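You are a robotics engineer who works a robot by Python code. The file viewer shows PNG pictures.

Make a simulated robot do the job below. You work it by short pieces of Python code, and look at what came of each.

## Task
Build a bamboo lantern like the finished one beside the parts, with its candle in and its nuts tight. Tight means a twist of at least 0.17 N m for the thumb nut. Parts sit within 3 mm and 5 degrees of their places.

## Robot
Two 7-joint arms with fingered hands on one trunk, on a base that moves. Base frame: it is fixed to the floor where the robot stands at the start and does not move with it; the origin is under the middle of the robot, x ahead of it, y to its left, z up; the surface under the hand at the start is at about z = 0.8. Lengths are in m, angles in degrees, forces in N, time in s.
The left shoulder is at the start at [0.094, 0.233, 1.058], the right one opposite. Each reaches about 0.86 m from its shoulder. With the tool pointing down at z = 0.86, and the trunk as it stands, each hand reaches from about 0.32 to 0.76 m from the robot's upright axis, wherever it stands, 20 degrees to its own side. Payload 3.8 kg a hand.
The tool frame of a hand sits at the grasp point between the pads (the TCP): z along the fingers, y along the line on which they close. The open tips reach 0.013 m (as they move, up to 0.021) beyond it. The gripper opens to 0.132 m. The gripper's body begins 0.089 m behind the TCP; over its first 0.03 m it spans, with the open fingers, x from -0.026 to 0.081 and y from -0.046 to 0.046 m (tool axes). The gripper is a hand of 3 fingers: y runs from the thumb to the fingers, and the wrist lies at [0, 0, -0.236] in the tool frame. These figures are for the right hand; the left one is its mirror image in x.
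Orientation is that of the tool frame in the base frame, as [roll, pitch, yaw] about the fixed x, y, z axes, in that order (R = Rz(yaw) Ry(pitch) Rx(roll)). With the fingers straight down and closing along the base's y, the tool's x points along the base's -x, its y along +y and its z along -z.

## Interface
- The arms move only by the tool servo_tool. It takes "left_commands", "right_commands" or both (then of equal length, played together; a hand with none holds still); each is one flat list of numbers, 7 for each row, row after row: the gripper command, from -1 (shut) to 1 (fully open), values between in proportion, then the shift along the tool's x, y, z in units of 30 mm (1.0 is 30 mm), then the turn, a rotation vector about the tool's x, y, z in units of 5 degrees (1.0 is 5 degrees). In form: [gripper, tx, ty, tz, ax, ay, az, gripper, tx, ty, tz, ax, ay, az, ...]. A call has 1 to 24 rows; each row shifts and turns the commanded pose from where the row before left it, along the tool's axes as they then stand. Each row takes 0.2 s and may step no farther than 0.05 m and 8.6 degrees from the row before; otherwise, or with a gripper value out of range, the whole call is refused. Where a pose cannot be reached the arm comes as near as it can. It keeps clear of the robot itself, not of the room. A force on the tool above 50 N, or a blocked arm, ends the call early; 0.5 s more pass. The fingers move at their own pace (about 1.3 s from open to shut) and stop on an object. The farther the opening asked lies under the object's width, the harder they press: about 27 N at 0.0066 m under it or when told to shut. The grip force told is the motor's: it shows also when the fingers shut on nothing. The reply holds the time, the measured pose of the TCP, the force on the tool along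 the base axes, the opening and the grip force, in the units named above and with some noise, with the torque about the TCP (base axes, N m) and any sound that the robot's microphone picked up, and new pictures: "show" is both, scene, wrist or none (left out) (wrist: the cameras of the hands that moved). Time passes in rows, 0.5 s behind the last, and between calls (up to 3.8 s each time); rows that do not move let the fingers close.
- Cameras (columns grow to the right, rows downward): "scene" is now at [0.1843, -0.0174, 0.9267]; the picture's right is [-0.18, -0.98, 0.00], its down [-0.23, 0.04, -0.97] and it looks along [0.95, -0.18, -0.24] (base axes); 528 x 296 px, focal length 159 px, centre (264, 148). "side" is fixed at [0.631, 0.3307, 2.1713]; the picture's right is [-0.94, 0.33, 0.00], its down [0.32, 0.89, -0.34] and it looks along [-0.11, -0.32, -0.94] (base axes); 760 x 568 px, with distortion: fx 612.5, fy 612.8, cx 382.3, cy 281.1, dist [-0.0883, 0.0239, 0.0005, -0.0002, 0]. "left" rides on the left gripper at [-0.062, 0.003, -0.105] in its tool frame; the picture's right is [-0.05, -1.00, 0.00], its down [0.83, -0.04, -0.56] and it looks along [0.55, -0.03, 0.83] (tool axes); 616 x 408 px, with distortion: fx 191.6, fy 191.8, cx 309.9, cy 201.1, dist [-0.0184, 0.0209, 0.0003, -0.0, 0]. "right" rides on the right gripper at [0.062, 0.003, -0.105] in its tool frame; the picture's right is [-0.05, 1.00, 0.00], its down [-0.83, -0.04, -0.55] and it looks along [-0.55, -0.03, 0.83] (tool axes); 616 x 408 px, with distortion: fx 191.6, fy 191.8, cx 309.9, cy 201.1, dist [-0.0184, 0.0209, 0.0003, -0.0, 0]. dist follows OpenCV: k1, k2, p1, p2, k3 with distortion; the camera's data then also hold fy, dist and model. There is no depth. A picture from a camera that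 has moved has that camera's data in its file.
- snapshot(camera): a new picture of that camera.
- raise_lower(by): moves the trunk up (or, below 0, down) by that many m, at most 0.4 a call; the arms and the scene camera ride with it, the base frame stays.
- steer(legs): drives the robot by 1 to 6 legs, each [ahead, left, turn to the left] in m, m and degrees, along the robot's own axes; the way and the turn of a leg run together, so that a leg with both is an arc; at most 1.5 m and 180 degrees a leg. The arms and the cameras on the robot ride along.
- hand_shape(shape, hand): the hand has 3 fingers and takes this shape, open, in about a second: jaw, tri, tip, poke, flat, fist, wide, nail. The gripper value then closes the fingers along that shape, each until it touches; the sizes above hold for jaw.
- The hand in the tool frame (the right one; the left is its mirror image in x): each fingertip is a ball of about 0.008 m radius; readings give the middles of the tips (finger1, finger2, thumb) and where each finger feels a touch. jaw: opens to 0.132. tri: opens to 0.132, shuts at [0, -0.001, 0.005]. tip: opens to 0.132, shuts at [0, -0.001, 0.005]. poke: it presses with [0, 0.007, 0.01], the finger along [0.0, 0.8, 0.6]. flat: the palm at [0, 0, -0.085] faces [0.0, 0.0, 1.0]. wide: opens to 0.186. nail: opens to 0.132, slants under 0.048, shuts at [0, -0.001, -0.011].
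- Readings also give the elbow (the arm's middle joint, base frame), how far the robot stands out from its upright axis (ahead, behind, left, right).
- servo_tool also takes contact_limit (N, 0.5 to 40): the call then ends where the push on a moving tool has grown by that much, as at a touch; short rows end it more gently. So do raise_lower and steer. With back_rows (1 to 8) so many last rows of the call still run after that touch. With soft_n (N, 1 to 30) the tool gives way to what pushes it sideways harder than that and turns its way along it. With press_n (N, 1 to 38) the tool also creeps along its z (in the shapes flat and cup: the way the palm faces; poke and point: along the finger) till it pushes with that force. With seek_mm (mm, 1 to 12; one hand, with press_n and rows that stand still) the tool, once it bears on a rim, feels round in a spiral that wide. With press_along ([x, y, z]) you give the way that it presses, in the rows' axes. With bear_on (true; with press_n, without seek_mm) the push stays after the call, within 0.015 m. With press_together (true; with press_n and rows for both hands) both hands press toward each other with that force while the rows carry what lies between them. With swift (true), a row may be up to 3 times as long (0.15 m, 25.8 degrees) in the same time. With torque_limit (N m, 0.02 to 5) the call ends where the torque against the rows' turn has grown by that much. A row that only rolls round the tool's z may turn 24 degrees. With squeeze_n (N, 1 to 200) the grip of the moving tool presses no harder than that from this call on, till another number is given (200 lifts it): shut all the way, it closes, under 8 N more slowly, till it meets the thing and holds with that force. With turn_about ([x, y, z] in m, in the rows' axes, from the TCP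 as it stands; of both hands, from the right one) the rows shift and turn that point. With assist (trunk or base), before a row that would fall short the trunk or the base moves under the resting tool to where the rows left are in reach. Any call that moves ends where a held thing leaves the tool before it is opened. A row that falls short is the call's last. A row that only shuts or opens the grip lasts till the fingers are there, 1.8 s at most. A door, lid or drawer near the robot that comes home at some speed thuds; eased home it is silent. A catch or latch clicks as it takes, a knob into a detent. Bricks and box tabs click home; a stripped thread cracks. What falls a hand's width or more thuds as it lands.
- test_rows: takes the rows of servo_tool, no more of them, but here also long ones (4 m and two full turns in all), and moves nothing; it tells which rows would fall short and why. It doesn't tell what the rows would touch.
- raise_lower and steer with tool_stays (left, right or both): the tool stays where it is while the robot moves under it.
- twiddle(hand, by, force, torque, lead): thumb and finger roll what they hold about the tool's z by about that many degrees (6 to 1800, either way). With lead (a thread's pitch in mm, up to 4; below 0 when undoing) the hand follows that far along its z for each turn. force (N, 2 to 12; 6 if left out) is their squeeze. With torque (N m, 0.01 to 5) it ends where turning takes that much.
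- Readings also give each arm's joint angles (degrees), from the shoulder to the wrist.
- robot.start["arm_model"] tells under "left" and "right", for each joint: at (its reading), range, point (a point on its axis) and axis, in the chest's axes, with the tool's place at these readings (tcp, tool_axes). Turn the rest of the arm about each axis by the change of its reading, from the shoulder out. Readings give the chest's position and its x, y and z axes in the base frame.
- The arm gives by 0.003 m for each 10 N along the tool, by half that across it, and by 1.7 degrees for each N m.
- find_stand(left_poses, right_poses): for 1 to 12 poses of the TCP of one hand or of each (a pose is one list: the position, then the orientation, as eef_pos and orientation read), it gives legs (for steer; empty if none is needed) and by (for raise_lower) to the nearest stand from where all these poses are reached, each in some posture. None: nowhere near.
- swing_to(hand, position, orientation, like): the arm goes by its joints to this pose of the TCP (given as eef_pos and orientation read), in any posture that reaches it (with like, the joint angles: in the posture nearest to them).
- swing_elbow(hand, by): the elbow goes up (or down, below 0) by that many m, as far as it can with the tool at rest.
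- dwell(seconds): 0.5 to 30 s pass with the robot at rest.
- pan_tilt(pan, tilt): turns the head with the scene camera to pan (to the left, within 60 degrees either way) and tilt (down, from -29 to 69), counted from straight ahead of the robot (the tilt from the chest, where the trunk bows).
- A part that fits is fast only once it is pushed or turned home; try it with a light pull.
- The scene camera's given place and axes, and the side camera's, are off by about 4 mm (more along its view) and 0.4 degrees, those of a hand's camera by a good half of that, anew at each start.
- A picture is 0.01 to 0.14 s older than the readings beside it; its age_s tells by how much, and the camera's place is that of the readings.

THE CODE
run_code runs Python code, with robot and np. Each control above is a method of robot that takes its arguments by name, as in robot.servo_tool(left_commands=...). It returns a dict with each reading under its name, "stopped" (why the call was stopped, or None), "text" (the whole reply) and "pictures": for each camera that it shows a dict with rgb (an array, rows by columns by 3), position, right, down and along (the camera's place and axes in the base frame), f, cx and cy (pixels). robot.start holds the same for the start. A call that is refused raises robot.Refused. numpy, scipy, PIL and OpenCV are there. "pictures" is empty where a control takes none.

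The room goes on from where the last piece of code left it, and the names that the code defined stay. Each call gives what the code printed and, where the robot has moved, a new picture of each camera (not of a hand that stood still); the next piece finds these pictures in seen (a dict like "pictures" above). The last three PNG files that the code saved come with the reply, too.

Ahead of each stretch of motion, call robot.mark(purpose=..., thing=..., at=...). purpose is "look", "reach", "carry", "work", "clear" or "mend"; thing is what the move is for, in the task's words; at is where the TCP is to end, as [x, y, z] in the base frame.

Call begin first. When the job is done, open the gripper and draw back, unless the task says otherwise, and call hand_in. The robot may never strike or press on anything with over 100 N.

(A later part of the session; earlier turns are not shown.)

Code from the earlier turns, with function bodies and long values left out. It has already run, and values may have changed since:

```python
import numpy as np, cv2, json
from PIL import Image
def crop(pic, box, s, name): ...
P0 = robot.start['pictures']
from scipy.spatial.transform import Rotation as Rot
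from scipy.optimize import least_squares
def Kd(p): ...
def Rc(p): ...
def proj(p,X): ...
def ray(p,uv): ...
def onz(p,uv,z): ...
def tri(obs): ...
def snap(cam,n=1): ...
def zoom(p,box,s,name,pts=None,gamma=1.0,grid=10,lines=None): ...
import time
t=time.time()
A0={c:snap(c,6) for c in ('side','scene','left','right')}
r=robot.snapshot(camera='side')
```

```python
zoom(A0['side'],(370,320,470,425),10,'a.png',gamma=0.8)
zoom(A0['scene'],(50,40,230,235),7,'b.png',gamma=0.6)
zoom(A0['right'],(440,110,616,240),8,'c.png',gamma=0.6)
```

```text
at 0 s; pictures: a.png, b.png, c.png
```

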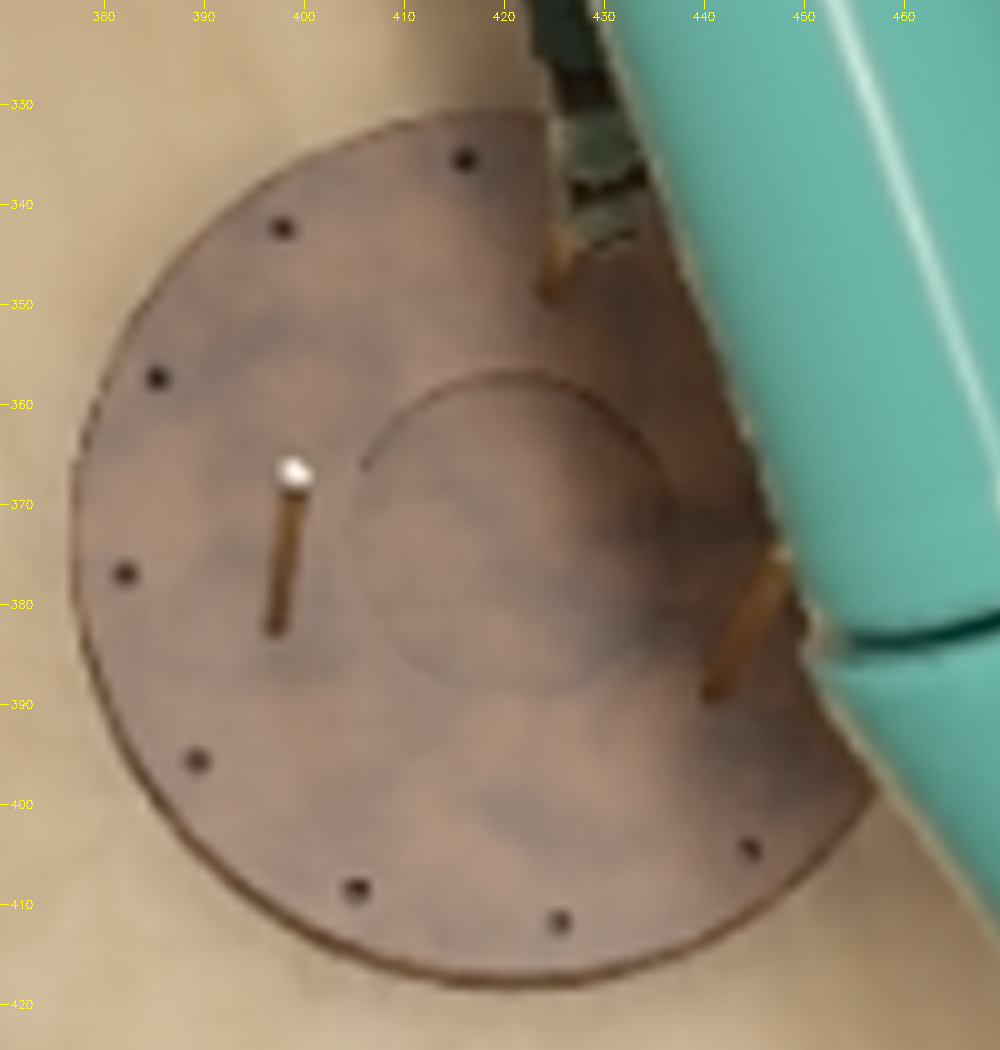

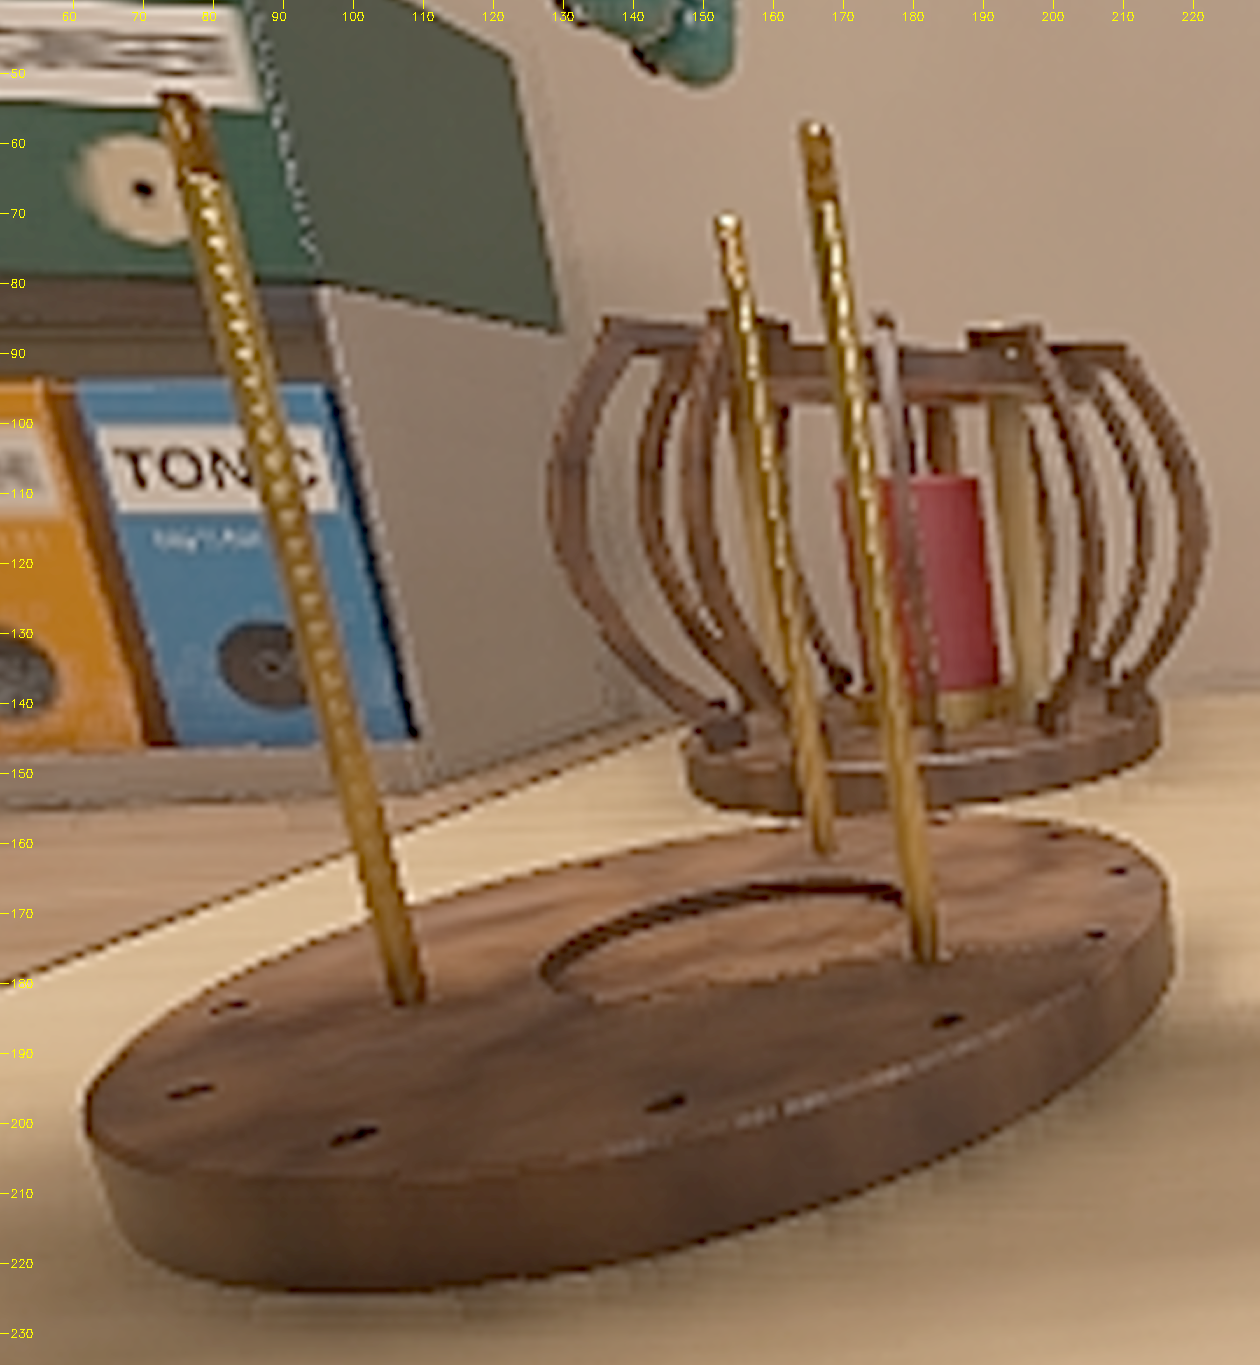

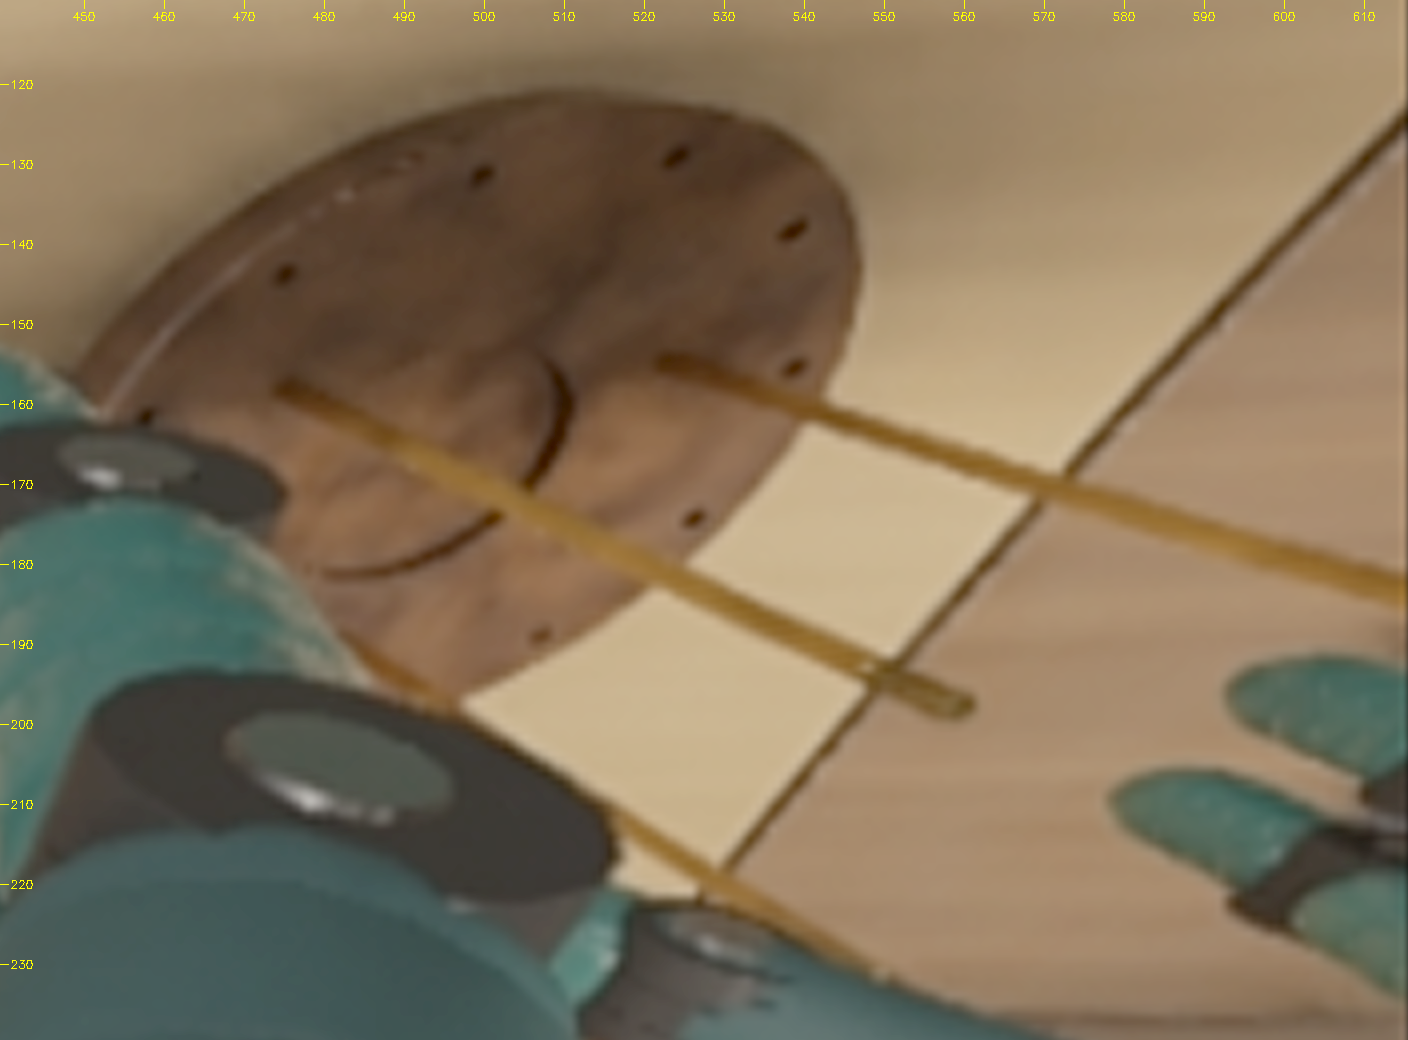

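```python
def px(box0,s,pts): return np.array([[box0[0]+(x-(s-1)/2)/s, box0[1]+(y-(s-1)/2)/s] for x,y in pts])
def blob(p,uv,r=4,dark=True,it=3):
    g=cv2.cvtColor(p['rgb'],cv2.COLOR_RGB2GRAY).astype(float)
    if not dark: g=255-g
    u,v=uv
    for _ in range(it):
        x0,y0=int(round(u)),int(round(v)); R=int(np.ceil(r))+2
        ys,xs=np.mgrid[y0-R:y0+R+1,x0-R:x0+R+1]
        ok=(xs>=0)&(ys>=0)&(xs<g.shape[1])&(ys<g.shape[0])
        w=g[np.clip(ys,0,g.shape[0]-1),np.clip(xs,0,g.shape[1]-1)]
        d=np.hypot(xs-u,ys-v)
        ring=(d>r)&(d<r+2)&ok
        bg=np.median(w[ring]); m=np.clip(bg-w,0,None)*(d<=r)*ok
        m=np.clip(m-0.25*m.max(),0,None)
        if m.sum()==0: break
        u=(m*xs).sum()/m.sum(); v=(m*ys).sum()/m.sum()
    return np.array([u,v])
Lh=px((90,0),6,[(692,78),(937,97),(1151,265),(1262,500),(1260,718),(1173,874),(1031,951),(863,946),(696,857),(558,690),(485,463),(523,228)])
Lh=np.array([blob(A0['left'],q,5) for q in Lh])
Sh=px((370,320),10,[(465,160),(282,228),(157,378),(125,574),(197,761),(357,890),(559,922),(750,849)])
Sh=np.array([blob(A0['side'],q,2.5) for q in Sh])
Ch=px((50,40),7,[(230,1007),(191,1091),(354,1136),(666,1103),(947,1020),(1097,934),(1118,871),(1055,835)])
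Rh=px((440,110),8,[(146,416),(286,274),(482,175),(676,156),(792,230),(794,368),(694,517),(540,636)])
Rh=np.array([blob(A0['right'],q,2.5) for q in Rh])
for z in (0.815,0.82):
  for n,c,H in (('L','left',Lh),('S','side',Sh),('C','scene',Ch),('R','right',Rh)):
    X=onz(A0[c],H,z); 
    A=np.c_[2*X[:,:2],np.ones(len(X))]; s=np.linalg.lstsq(A,(X[:,:2]**2).sum(1),rcond=None)[0]
    print(z,n,s[:2],np.sqrt(s[2]+s[0]**2+s[1]**2), np.degrees(np.arctan2(X[:,1]-s[1],X[:,0]-s[0])).round(1))
for c in A0: print(c, A0[c]['position'], A0[c]['along'], P0[c]['position'])
```

```text
0.815 L [0.4656 0.1154] 0.08744549635950132 [  16.   -14.   -43.8  -74.3 -104.5 -134.  -163.6  166.   136.2  106.2   76.2   46.1]
0.815 S [0.4592 0.1042] 0.08679488557598608 [-103.8  -73.6  -43.8  -13.7   16.1   46.2   76.3  106.6]
0.815 C [0.4874 0.1279] 0.0948762376634472 [ 108.   137.   166.6 -163.9 -133.6 -102.9  -72.6  -43.1]
0.815 R [0.4704 0.1241] 0.08738482153279492 [-102.8 -133.6 -163.4  166.2  136.4  106.1   75.6   46. ]
0.82 L [0.4662 0.1137] 0.08598368598906432 [  16.   -14.   -43.8  -74.3 -104.5 -134.  -163.6  166.   136.2  106.2   76.2   46.1]
0.82 S [0.4599 0.1051] 0.08647491622710954 [-103.8  -73.6  -43.8  -13.7   16.1   46.2   76.3  106.6]
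0.82 C [0.4738 0.1214] 0.09062931565523565 [ 108.   137.   166.6 -163.9 -133.6 -102.9  -72.6  -43.1]
0.82 R [0.4679 0.1191] 0.08633904817792265 [-102.8 -133.6 -163.4  166.2  136.4  106.1   75.6   46. ]
side [0.631  0.3307 2.1713] [-0.1136 -0.3198 -0.9407] [0.631  0.3307 2.1713]
scene [ 0.1843 -0.0174  0.9267] [ 0.9548 -0.1792 -0.2372] [ 0.1843 -0.0174  0.9267]
left [0.5004 0.0186 1.1141] [-0.554  -0.0309 -0.8319] [0.5004 0.0186 1.1141]
right [ 0.2622 -0.2938  1.2328] [ 0.554  -0.0298 -0.832 ] [ 0.2622 -0.2938  1.2328]
at 0 s; pictures: none, as the robot has not moved
```

```python
zoom(A0['right'],(200,80,410,245),7,'a.png',gamma=0.8)
zoom(A0['right'],(240,215,430,315),8,'b.png',gamma=0.8)
zoom(A0['scene'],(225,90,528,245),5,'c.png',gamma=0.8)
```

```text
at 0 s; pictures: a.png, b.png, c.png
```

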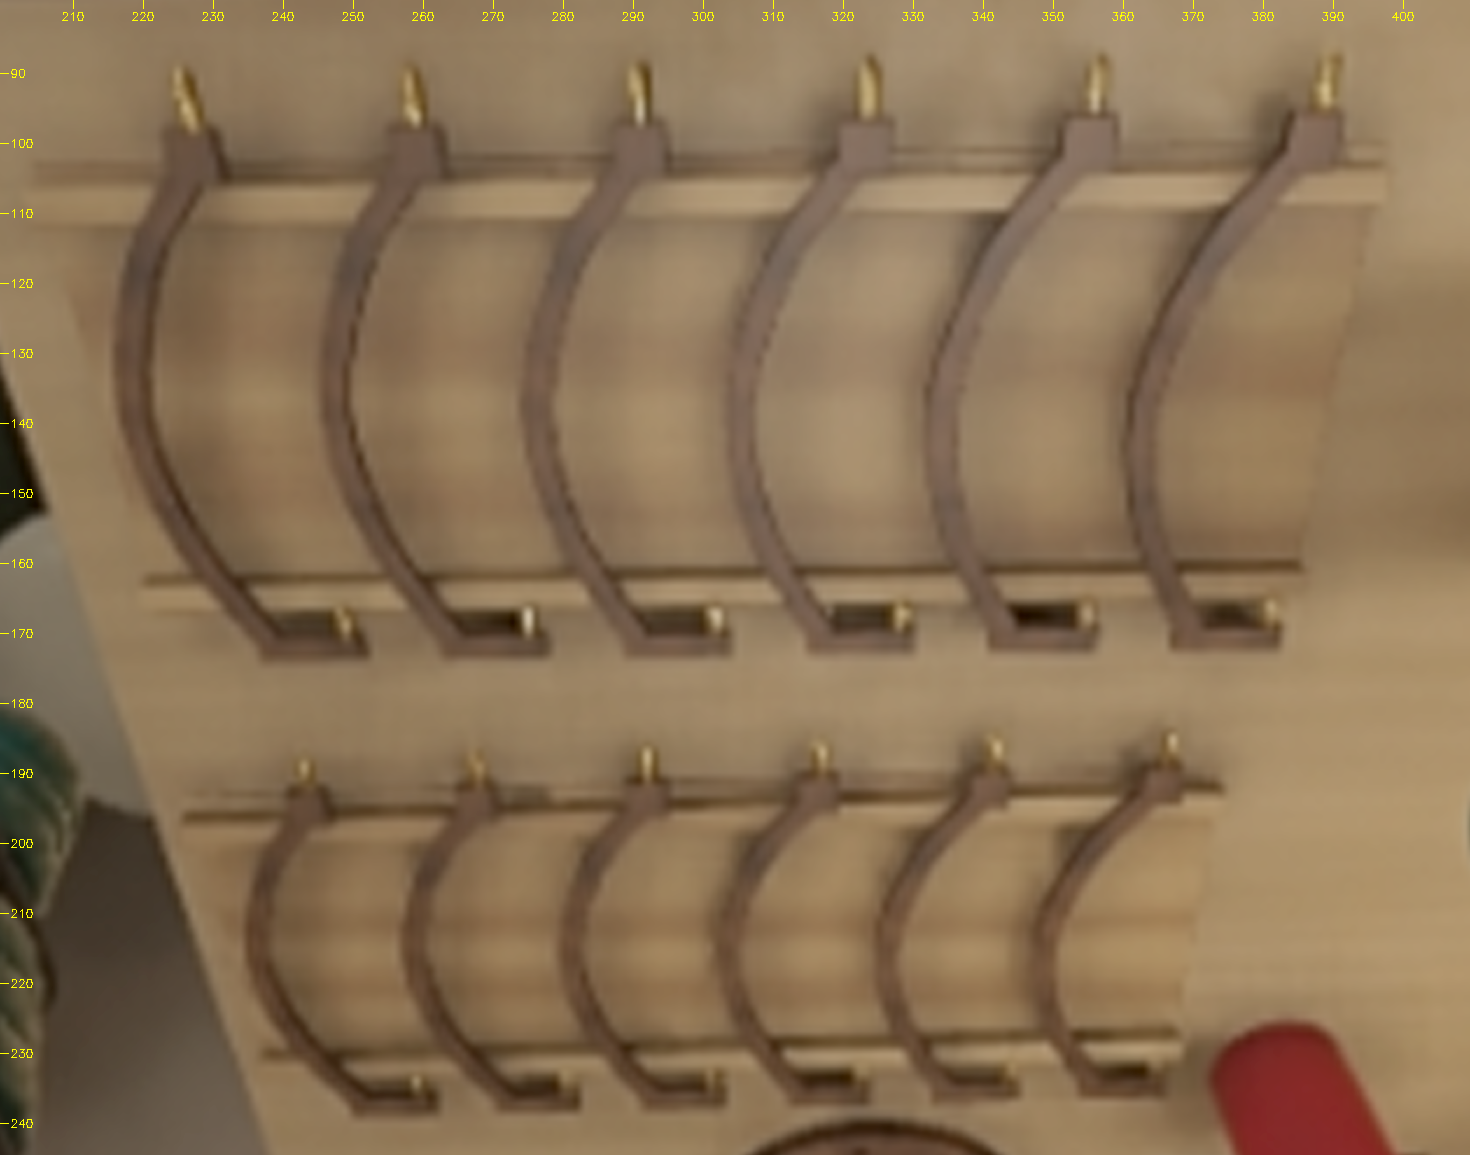

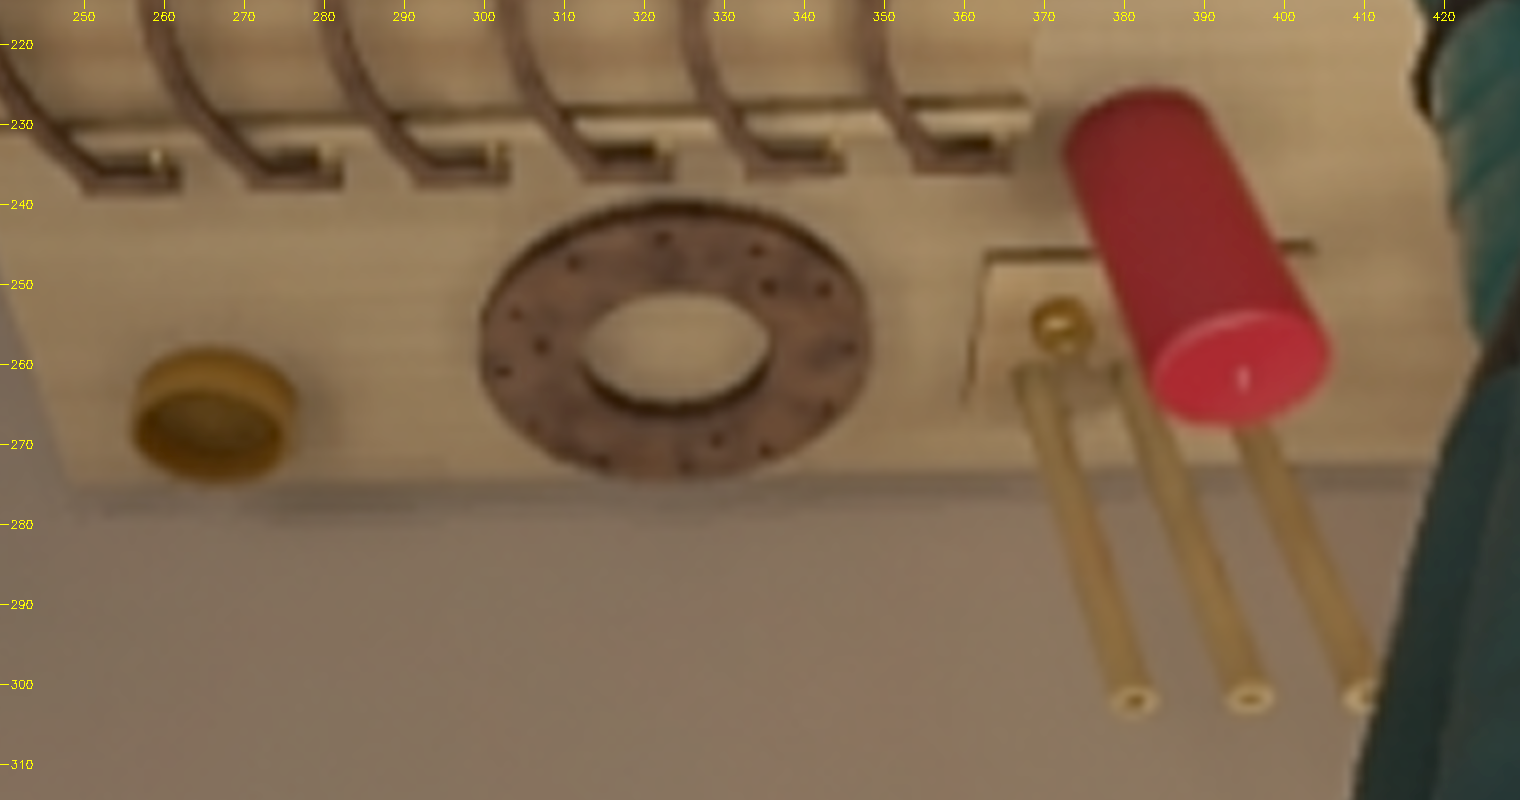

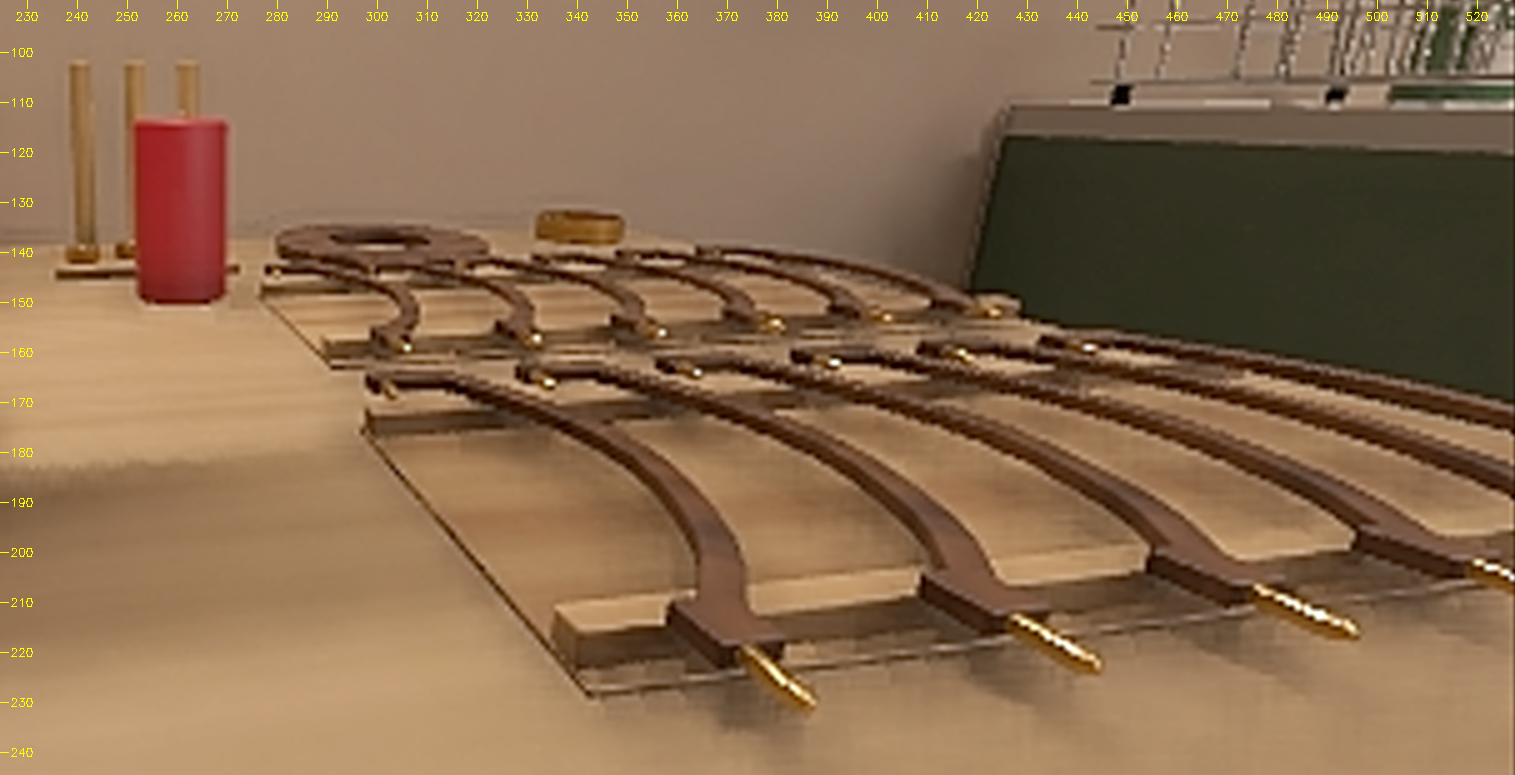

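```python
OBS=[]  # (pic, camname, point id, uv, sigma)
def add(pic,cam,box0,s,d,sig=0.5,refine=None):
    for k,xy in d.items():
        uv=px(box0,s,[xy])[0]
        if refine: uv=blob(pic,uv,refine)
        OBS.append((pic,cam,k,uv,sig))
# holes: index k -> angle 16+30k
for k,uv in zip([0,11,10,9,8,7,6,5,4,3,2,1],Lh): OBS.append((A0['left'],'left',f'H{k}',uv,0.2))
for k,uv in zip([8,9,10,11,0,1,2,3],Sh): OBS.append((A0['side'],'side',f'H{k}',uv,0.2))
for k,uv in zip([3,4,5,6,7,8,9,10],Ch): OBS.append((A0['scene'],'scene',f'H{k}',uv,0.4))
for k,uv in zip([8,7,6,5,4,3,2,1],Rh): OBS.append((A0['right'],'right',f'H{k}',uv,0.3))
add(A0['left'],'left',(370,0),6,dict(tF0=(468,523),tF1=(745,543),tF2=(1033,551),tF3=(1353,553),tN0=(114,1260),tN2=(667,1306),tN3=(850,1318),tN4=(1041,1336),oN0=(426,684),oN1=(677,710),oN2=(940,729),oN3=(1216,743),iN0=(282,668),iN1=(528,692),iN2=(786,716),iN3=(1052,735),iN4=(1335,748)),0.7)
add(A0['right'],'right',(200,80),7,dict(tN5=(180,66),tN4=(410,65),tN3=(638,61),tN2=(870,56),tN1=(1103,55),tN0=(1335,54),tF5=(304,758),tF4=(476,755),tF3=(648,746),tF2=(823,740),tF1=(997,736),tF0=(1174,732),oN3=(626,657),oN2=(808,655),oN1=(989,652),oN0=(1171,649),iN4=(550,656),iN3=(731,655),iN2=(914,653),iN1=(1097,650),iN0=(1280,648)),0.6)
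add(A0['side'],'side',(255,120),7,dict(tN5=(1087,150),tN4=(1143,288),tN3=(1196,434),tN2=(1253,583),tN1=(1314,737),tF5=(516,273),tF4=(568,417),tF3=(620,563),tF2=(672,715),tF1=(726,873),tF0=(782,1035)),0.5)
add(A0['scene'],'scene',(225,90),5,dict(tN0=(814,707),tN1=(1101,670),tN2=(1359,634)),0.7)
add(A0['left'],'left',(90,0),6,dict(RB=(80,1002),RC=(914,1031),fA=(845,285),fB=(708,723),fC=(1115,737)),0.5)
add(A0['side'],'side',(370,320),10,dict(RA=(295,471),fA=(275,628),fC=(547,293),fB=(712,692)),0.4)
add(A0['scene'],'scene',(50,40),7,dict(RB=(175,93),RC=(813,123),RA=(726,213),fB=(409,1001),fC=(927,958),fA=(823,851)),0.5)
add(A0['right'],'right',(440,110),8,dict(RC=(960,708),fC=(288,387),fB=(670,361)),0.5)
add(A0['side'],'side',(185,175),7,dict(S0=(353,924),S1=(388,1047),S2=(424,1170),nut0=(550,1026),candle=(790,915),cup=(162,160)),0.3)
add(A0['right'],'right',(240,215),8,dict(S0=(1134,701),S1=(1250,698),nut0=(1062,330),candle=(1241,368),cup=(208,432)),0.4)
add(A0['scene'],'scene',(115,45),9,dict(S2=(1133,517),S1=(1233,517),S0=(1328,517),candle=(1315,623)),0.4)
ringS=dict(g0=(431,433),g1=(528,470),g2=(587,549),g3=(595,651),g4=(547,747),g5=(455,811),g6=(344,824),g7=(247,784),g8=(188,703),g9=(182,601),g10=(235,508),g11=(323,447),ga=(379,475),gb=(535,684),gc=(250,721))
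add(A0['side'],'side',(185,175),7,{k:ringS[k] for k in ('g0','g1','g2','g3','g4','g5','g7','g11','ga','gb','gc')},0.25,2.3)
add(A0['right'],'right',(240,215),8,dict(g0=(516,313),g1=(573,263),g2=(662,239),g3=(756,249),g4=(823,288),g5=(848,348),g7=(766,450),g11=(502,371),ga=(541,345),gb=(769,285),gc=(717,439)),0.5)
CAMS=['side','scene','left','right']
COR={c:np.zeros(6) for c in CAMS}
def corr(p,cam,c=None):
    c=COR[cam] if c is None else c
    R=Rc(p); q=dict(p); q['position']=p['position']+R.T@c[:3]
    R2=Rot.from_rotvec(c[3:]).as_matrix().T@R
    q['right'],q['down'],q['along']=R2; return q
def BA(verbose=True):
    ids=sorted({o[2] for o in OBS if not o[2].startswith('H')})
    X0=[]
    for k in ids:
        ob=[(corr(o[0],o[1]),o[3]) for o in OBS if o[2]==k]; X0.append(tri(ob)[0])
    x0=np.r_[np.concatenate([COR[c] for c in CAMS]),[0.466,0.112,0.826,0.085,np.radians(16.1)],np.ravel(X0)]
    def unpack(x):
        C={c:x[6*i:6*i+6] for i,c in enumerate(CAMS)}; b=x[24:29]
        P={k:x[29+3*i:32+3*i] for i,k in enumerate(ids)}
        for k in range(12):
            a=b[4]+k*np.pi/6; P[f'H{k}']=np.array([b[0]+b[3]*np.cos(a),b[1]+b[3]*np.sin(a),b[2]])
        return C,b,P
    groups={}
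    for o in OBS: groups.setdefault((id(o[0]),o[1]),[]).append(o)
    def res(x):
        C,b,P=unpack(x); r=[]
        for g in groups.values():
            q=corr(g[0][0],g[0][1],C[g[0][1]])
            r.append(((proj(q,[P[o[2]] for o in g])-np.array([o[3] for o in g]))/np.array([o[4] for o in g])[:,None]).ravel())
        for c in CAMS:
            k=1 if c in('side','scene') else 0.55
            r.append(C[c][:3]/(k*np.array([0.0025,0.0025,0.004]))); r.append(C[c][3:]/np.radians(0.3*k))
        for a in 'ABC':
            r.append((P['R'+a][:2]-P['f'+a][:2])/0.0003); r.append([(P['f'+a][2]-b[2])/0.0003])
        tz=np.array([P[k][2] for k in ids if k[0]=='t']); r.append((tz-tz.mean())/0.0003)
        tz=np.array([P[k][2] for k in ids if k[0]=='g']); r.append((tz-tz.mean())/0.0003)
        tz=np.array([P[k][2] for k in ids if k[0]=='S']); r.append((tz-tz.mean())/0.0003)
        return np.concatenate(r)
    s=least_squares(res,x0,x_scale=1e-3,loss='soft_l1')
    C,b,P=unpack(s.x)
    print('cost',s.cost,len(s.fun))
    for c in CAMS: print(c,(C[c][:3]*1e3).round(1),np.degrees(C[c][3:]).round(2))
    print('base',b[:4],np.degrees(b[4]))
    return C,b,P
C,b,P=BA()
COR.update(C)
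for k in P: 
    if k[0]!='H': print(k,P[k])
```

```text
cost 167.51983498765833 345
side [-0.4  5.8  2.3] [-0.17 -0.06  0.12]
scene [-2.   1.5  8.8] [-0.04  0.08  0.31]
left [ 0.1  1.  -1.1] [ 0.08 -0.08 -0.19]
right [-1.  -0.1 -0.7] [-0.03 -0.08 -0.06]
base [0.4661 0.1139 0.8232 0.0857] 16.192486095315243
RA [0.5218 0.1154 0.9898]
RB [0.437  0.1619 0.9883]
RC [0.4389 0.0649 0.9888]
S0 [ 0.7976 -0.1262  0.9489]
S1 [ 0.7977 -0.0861  0.9489]
S2 [ 0.7976 -0.0462  0.9489]
candle [ 0.6743 -0.0986  0.9091]
cup [ 0.8069 -0.4747  0.8175]
fA [0.5217 0.1154 0.8233]
fB [0.4371 0.162  0.8233]
fC [0.4389 0.0651 0.8233]
g0 [ 0.7446 -0.3408  0.813 ]
g1 [ 0.7162 -0.3162  0.813 ]
g11 [ 0.7811 -0.3488  0.813 ]
g2 [ 0.7051 -0.2806  0.813 ]
g3 [ 0.7131 -0.2444  0.813 ]
g4 [ 0.7379 -0.2169  0.8129]
g5 [ 0.7733 -0.2048  0.813 ]
g7 [ 0.8375 -0.2378  0.813 ]
ga [ 0.7653 -0.3317  0.813 ]
gb [ 0.7353 -0.2391  0.813 ]
gc [ 0.8302 -0.2592  0.813 ]
iN0 [ 0.4652 -0.1345  0.8189]
iN1 [ 0.463  -0.1958  0.8175]
iN2 [ 0.4604 -0.258   0.8186]
iN3 [ 0.4579 -0.32    0.8188]
iN4 [ 0.4553 -0.3815  0.8182]
nut0 [ 0.7631 -0.1205  0.8168]
oN0 [ 0.4636 -0.1708  0.8178]
oN1 [ 0.4609 -0.2323  0.8183]
oN2 [ 0.4588 -0.2939  0.8194]
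oN3 [ 0.4565 -0.3556  0.8191]
tF0 [ 0.4962 -0.1655  0.8175]
tF1 [ 0.4946 -0.2278  0.8174]
tF2 [ 0.4936 -0.2894  0.8174]
tF3 [ 0.4922 -0.3513  0.8174]
tF4 [ 0.4917 -0.4136  0.8175]
tF5 [ 0.4906 -0.4759  0.8175]
tN0 [ 0.2899 -0.1464  0.8174]
tN1 [ 0.2872 -0.208   0.8175]
tN2 [ 0.2849 -0.2709  0.8176]
tN3 [ 0.2826 -0.333   0.8175]
tN4 [ 0.2799 -0.3946  0.8176]
tN5 [ 0.2774 -0.4556  0.8175]
at 0 s; pictures: none, as the robot has not moved
```

```python
def rect(p,O,ex,ey,xr,yr,res=0.0002,name=None,gamma=0.8,pts=None,lines=None,tick=0.01):
    # image column = along ex, image row = along -ey ; O origin
    O,ex,ey=[np.array(a,float) for a in (O,ex,ey)]
    xs=np.arange(xr[0],xr[1],res); ys=np.arange(yr[1],yr[0],-res)
    G=O+xs[None,:,None]*ex+ys[:,None,None]*ey
    uv=proj(p,G.reshape(-1,3)).reshape(len(ys),len(xs),2).astype(np.float32)
    im=cv2.remap(p['rgb'],uv[...,0],uv[...,1],cv2.INTER_CUBIC)
    im=np.ascontiguousarray((255*(im/255.)**gamma).astype(np.uint8))
    f=lambda a,b:(int(round((a-xr[0])/res)),int(round((yr[1]-b)/res)))
    if tick:
        for a in np.arange(np.ceil(xr[0]/tick),xr[1]/tick)*tick:
            u=f(a,0)[0]; cv2.line(im,(u,0),(u,8),(255,255,0),1); cv2.putText(im,'%d'%round(a*1e3),(u-12,20),0,0.38,(255,255,0),1)
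        for a in np.arange(np.ceil(yr[0]/tick),yr[1]/tick)*tick:
            v=f(0,a)[1]; cv2.line(im,(0,v),(8,v),(255,255,0),1); cv2.putText(im,'%d'%round(a*1e3),(10,v+4),0,0.38,(255,255,0),1)
    if lines is not None:
        for L in lines: cv2.polylines(im,[np.array([f(a,b) for a,b in L],np.int32)],False,(0,255,0),1,cv2.LINE_AA)
    if pts is not None:
        for a,b in pts: cv2.drawMarker(im,f(a,b),(0,255,255),cv2.MARKER_CROSS,9,1)
    if name: Image.fromarray(im).save(name)
    return im
B0={c:corr(A0[c],c) for c in A0}
aN=np.arctan2(-(P['tN0'][0]-P['tN5'][0]),P['tN0'][1]-P['tN5'][1]); aF=np.arctan2(-(P['tF0'][0]-P['tF5'][0]),P['tF0'][1]-P['tF5'][1])
print(np.degrees([aN,aF]))
uN=np.array([np.cos(aN),np.sin(aN),0]); oN=np.array([np.sin(aN),-np.cos(aN),0])
ims=[]
for c,k in (('left','tN2'),('right','tN2'),('side','tN2'),('scene','tN0')):
    O=P[k].copy(); O[2]=0.820
    ims.append(rect(B0[c],O,oN,uN,(-0.025,0.055),(-0.01,0.19),0.0002))
Image.fromarray(np.hstack(ims)).save('a.png')
ims=[rect(B0['side'],P['cup']+[0,0,0.002],[1,0,0],[0,1,0],(-0.045,0.045),(-0.045,0.045),0.0002),
rect(B0['side'],P['candle'],[1,0,0],[0,1,0],(-0.045,0.045),(-0.045,0.045),0.0002),
rect(B0['left'],[b[0],b[1],b[2]],[1,0,0],[0,1,0],(-0.045,0.045),(-0.045,0.045),0.0002)]
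ims2=[rect(B0['side'],P['S1'],[1,0,0],[0,1,0],(-0.045,0.045),(-0.045,0.045),0.0002),
rect(B0['side'],[0.765,-0.08,0.819],[1,0,0],[0,1,0],(-0.045,0.045),(-0.045,0.045),0.0002),
rect(B0['right'],P['cup']+[0,0,0.002],[1,0,0],[0,1,0],(-0.045,0.045),(-0.045,0.045),0.0002)]
Image.fromarray(np.vstack([np.hstack(ims),np.hstack(ims2)])).save('b.png')
rect(B0['side'],[0,0,0.813],[1,0,0],[0,1,0],(0.68,0.88),(-0.37,-0.18),0.0002,'c.png')
```

```text
[-2.319  -1.0304]
at 0 s; pictures: a.png, b.png, c.png
```

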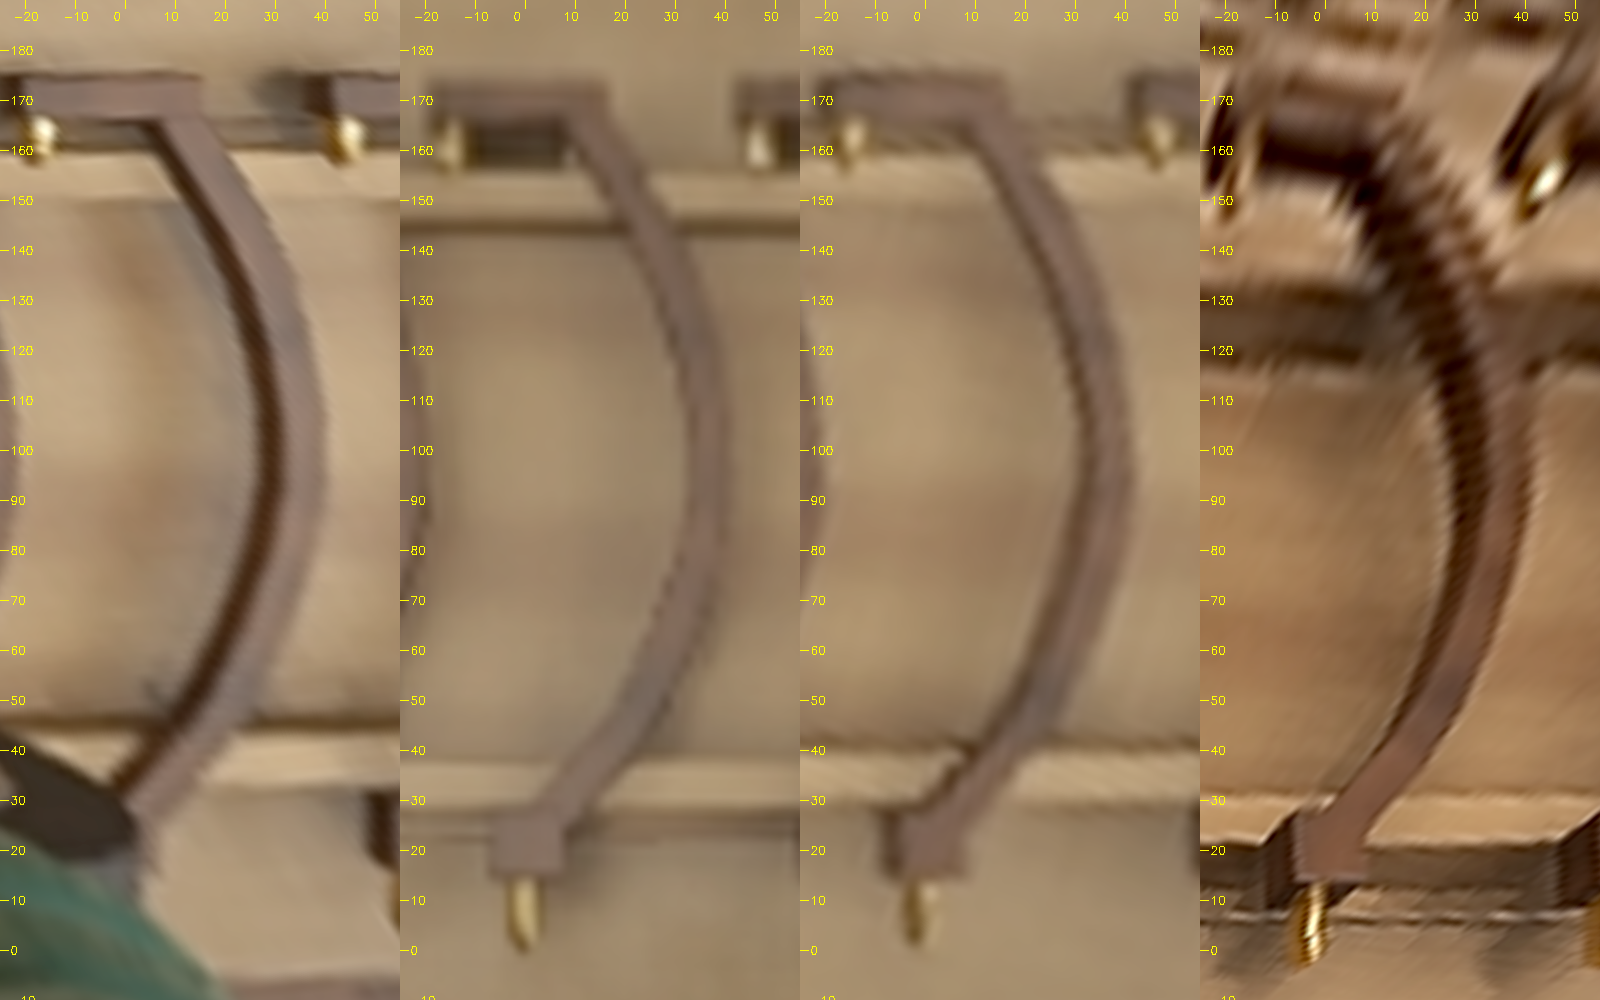

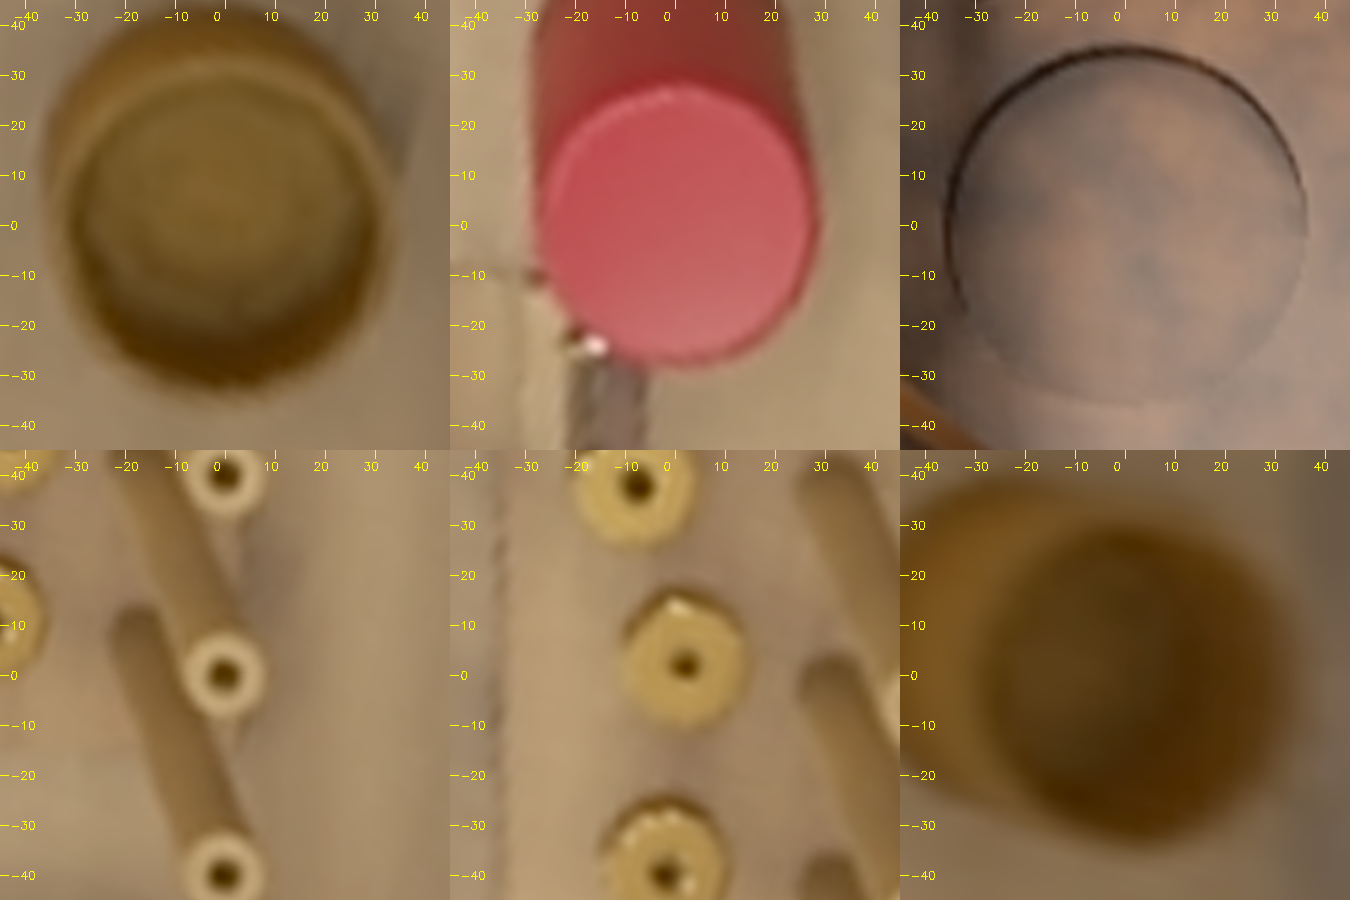

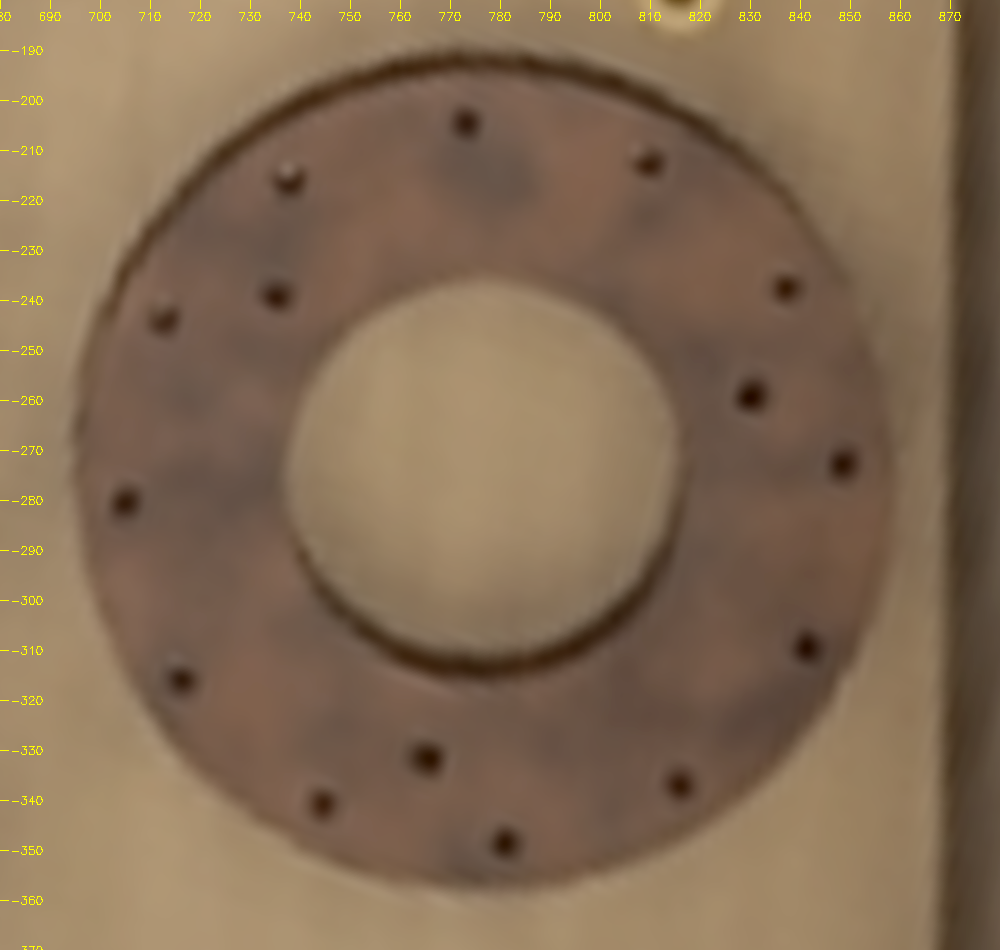

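```python
zoom(A0['left'],(180,150,450,380),5,'a.png',gamma=0.6,grid=20)
zoom(A0['side'],(380,0,760,470),3,'b.png',gamma=0.7,grid=20)
zoom(A0['right'],(280,0,520,100),5,'c.png',gamma=0.7,grid=20)
print('edge left cam',onz(B0['left'],[(375,214.5),(570,226),(270,208)],0.804))
print('side corners',onz(B0['side'],[(406,117),(181,182),(265,524),(520,446)],0.804))
print('model',onz(B0['side'],[(305.5,389),(271.3,428),(321.3,437.2)],0.989))
for nm,p in dict(cup=[0.807,-0.475,0.815],ring=[0.72,-0.277,0.812],sleeve=[0.7976,-0.086,0.93],nut=[0.763,-0.08,0.815],candle=[0.674,-0.099,0.89],ribF5=[0.59,-0.51,0.82],ribN0=[0.387,-0.19,0.82]).items():
    r=robot.find_stand(right_poses=[p+[180,0,0]])
    print(nm,r['text'])
```

```text
edge left cam [[ 0.2681 -0.1277  0.804 ]
 [ 0.2628 -0.5306  0.804 ]
 [ 0.2722  0.0863  0.804 ]]
side corners [[ 0.2581 -0.5356  0.804 ]
 [ 0.8629 -0.549   0.804 ]
 [ 0.8853  0.3022  0.804 ]
 [ 0.3171  0.3349  0.804 ]]
model [[0.7069 0.0958 0.989 ]
 [0.7906 0.1451 0.989 ]
 [0.7062 0.1928 0.989 ]]
cup legs: [[0.225, -0.15, 0.0], [0.0, 0.0, 15.0]]
by: 0.1
ring legs: [[0.15, -0.075, 0.0]]
by: 0.0
sleeve legs: [[0.15, -0.075, 0.0], [0.0, 0.0, 30.0]]
by: 0.0
nut legs: [[0.15, -0.075, 0.0], [0.0, 0.0, 30.0]]
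by: 0.0
candle legs: [[0.075, 0.0, 0.0], [0.0, 0.0, 15.0]]
by: 0.0
ribF5 legs: [[0.075, -0.075, 0.0]]
by: 0.0
ribN0 legs: []
by: 0.0
at 0 s; pictures: scene, side, a.png, b.png, c.png
```

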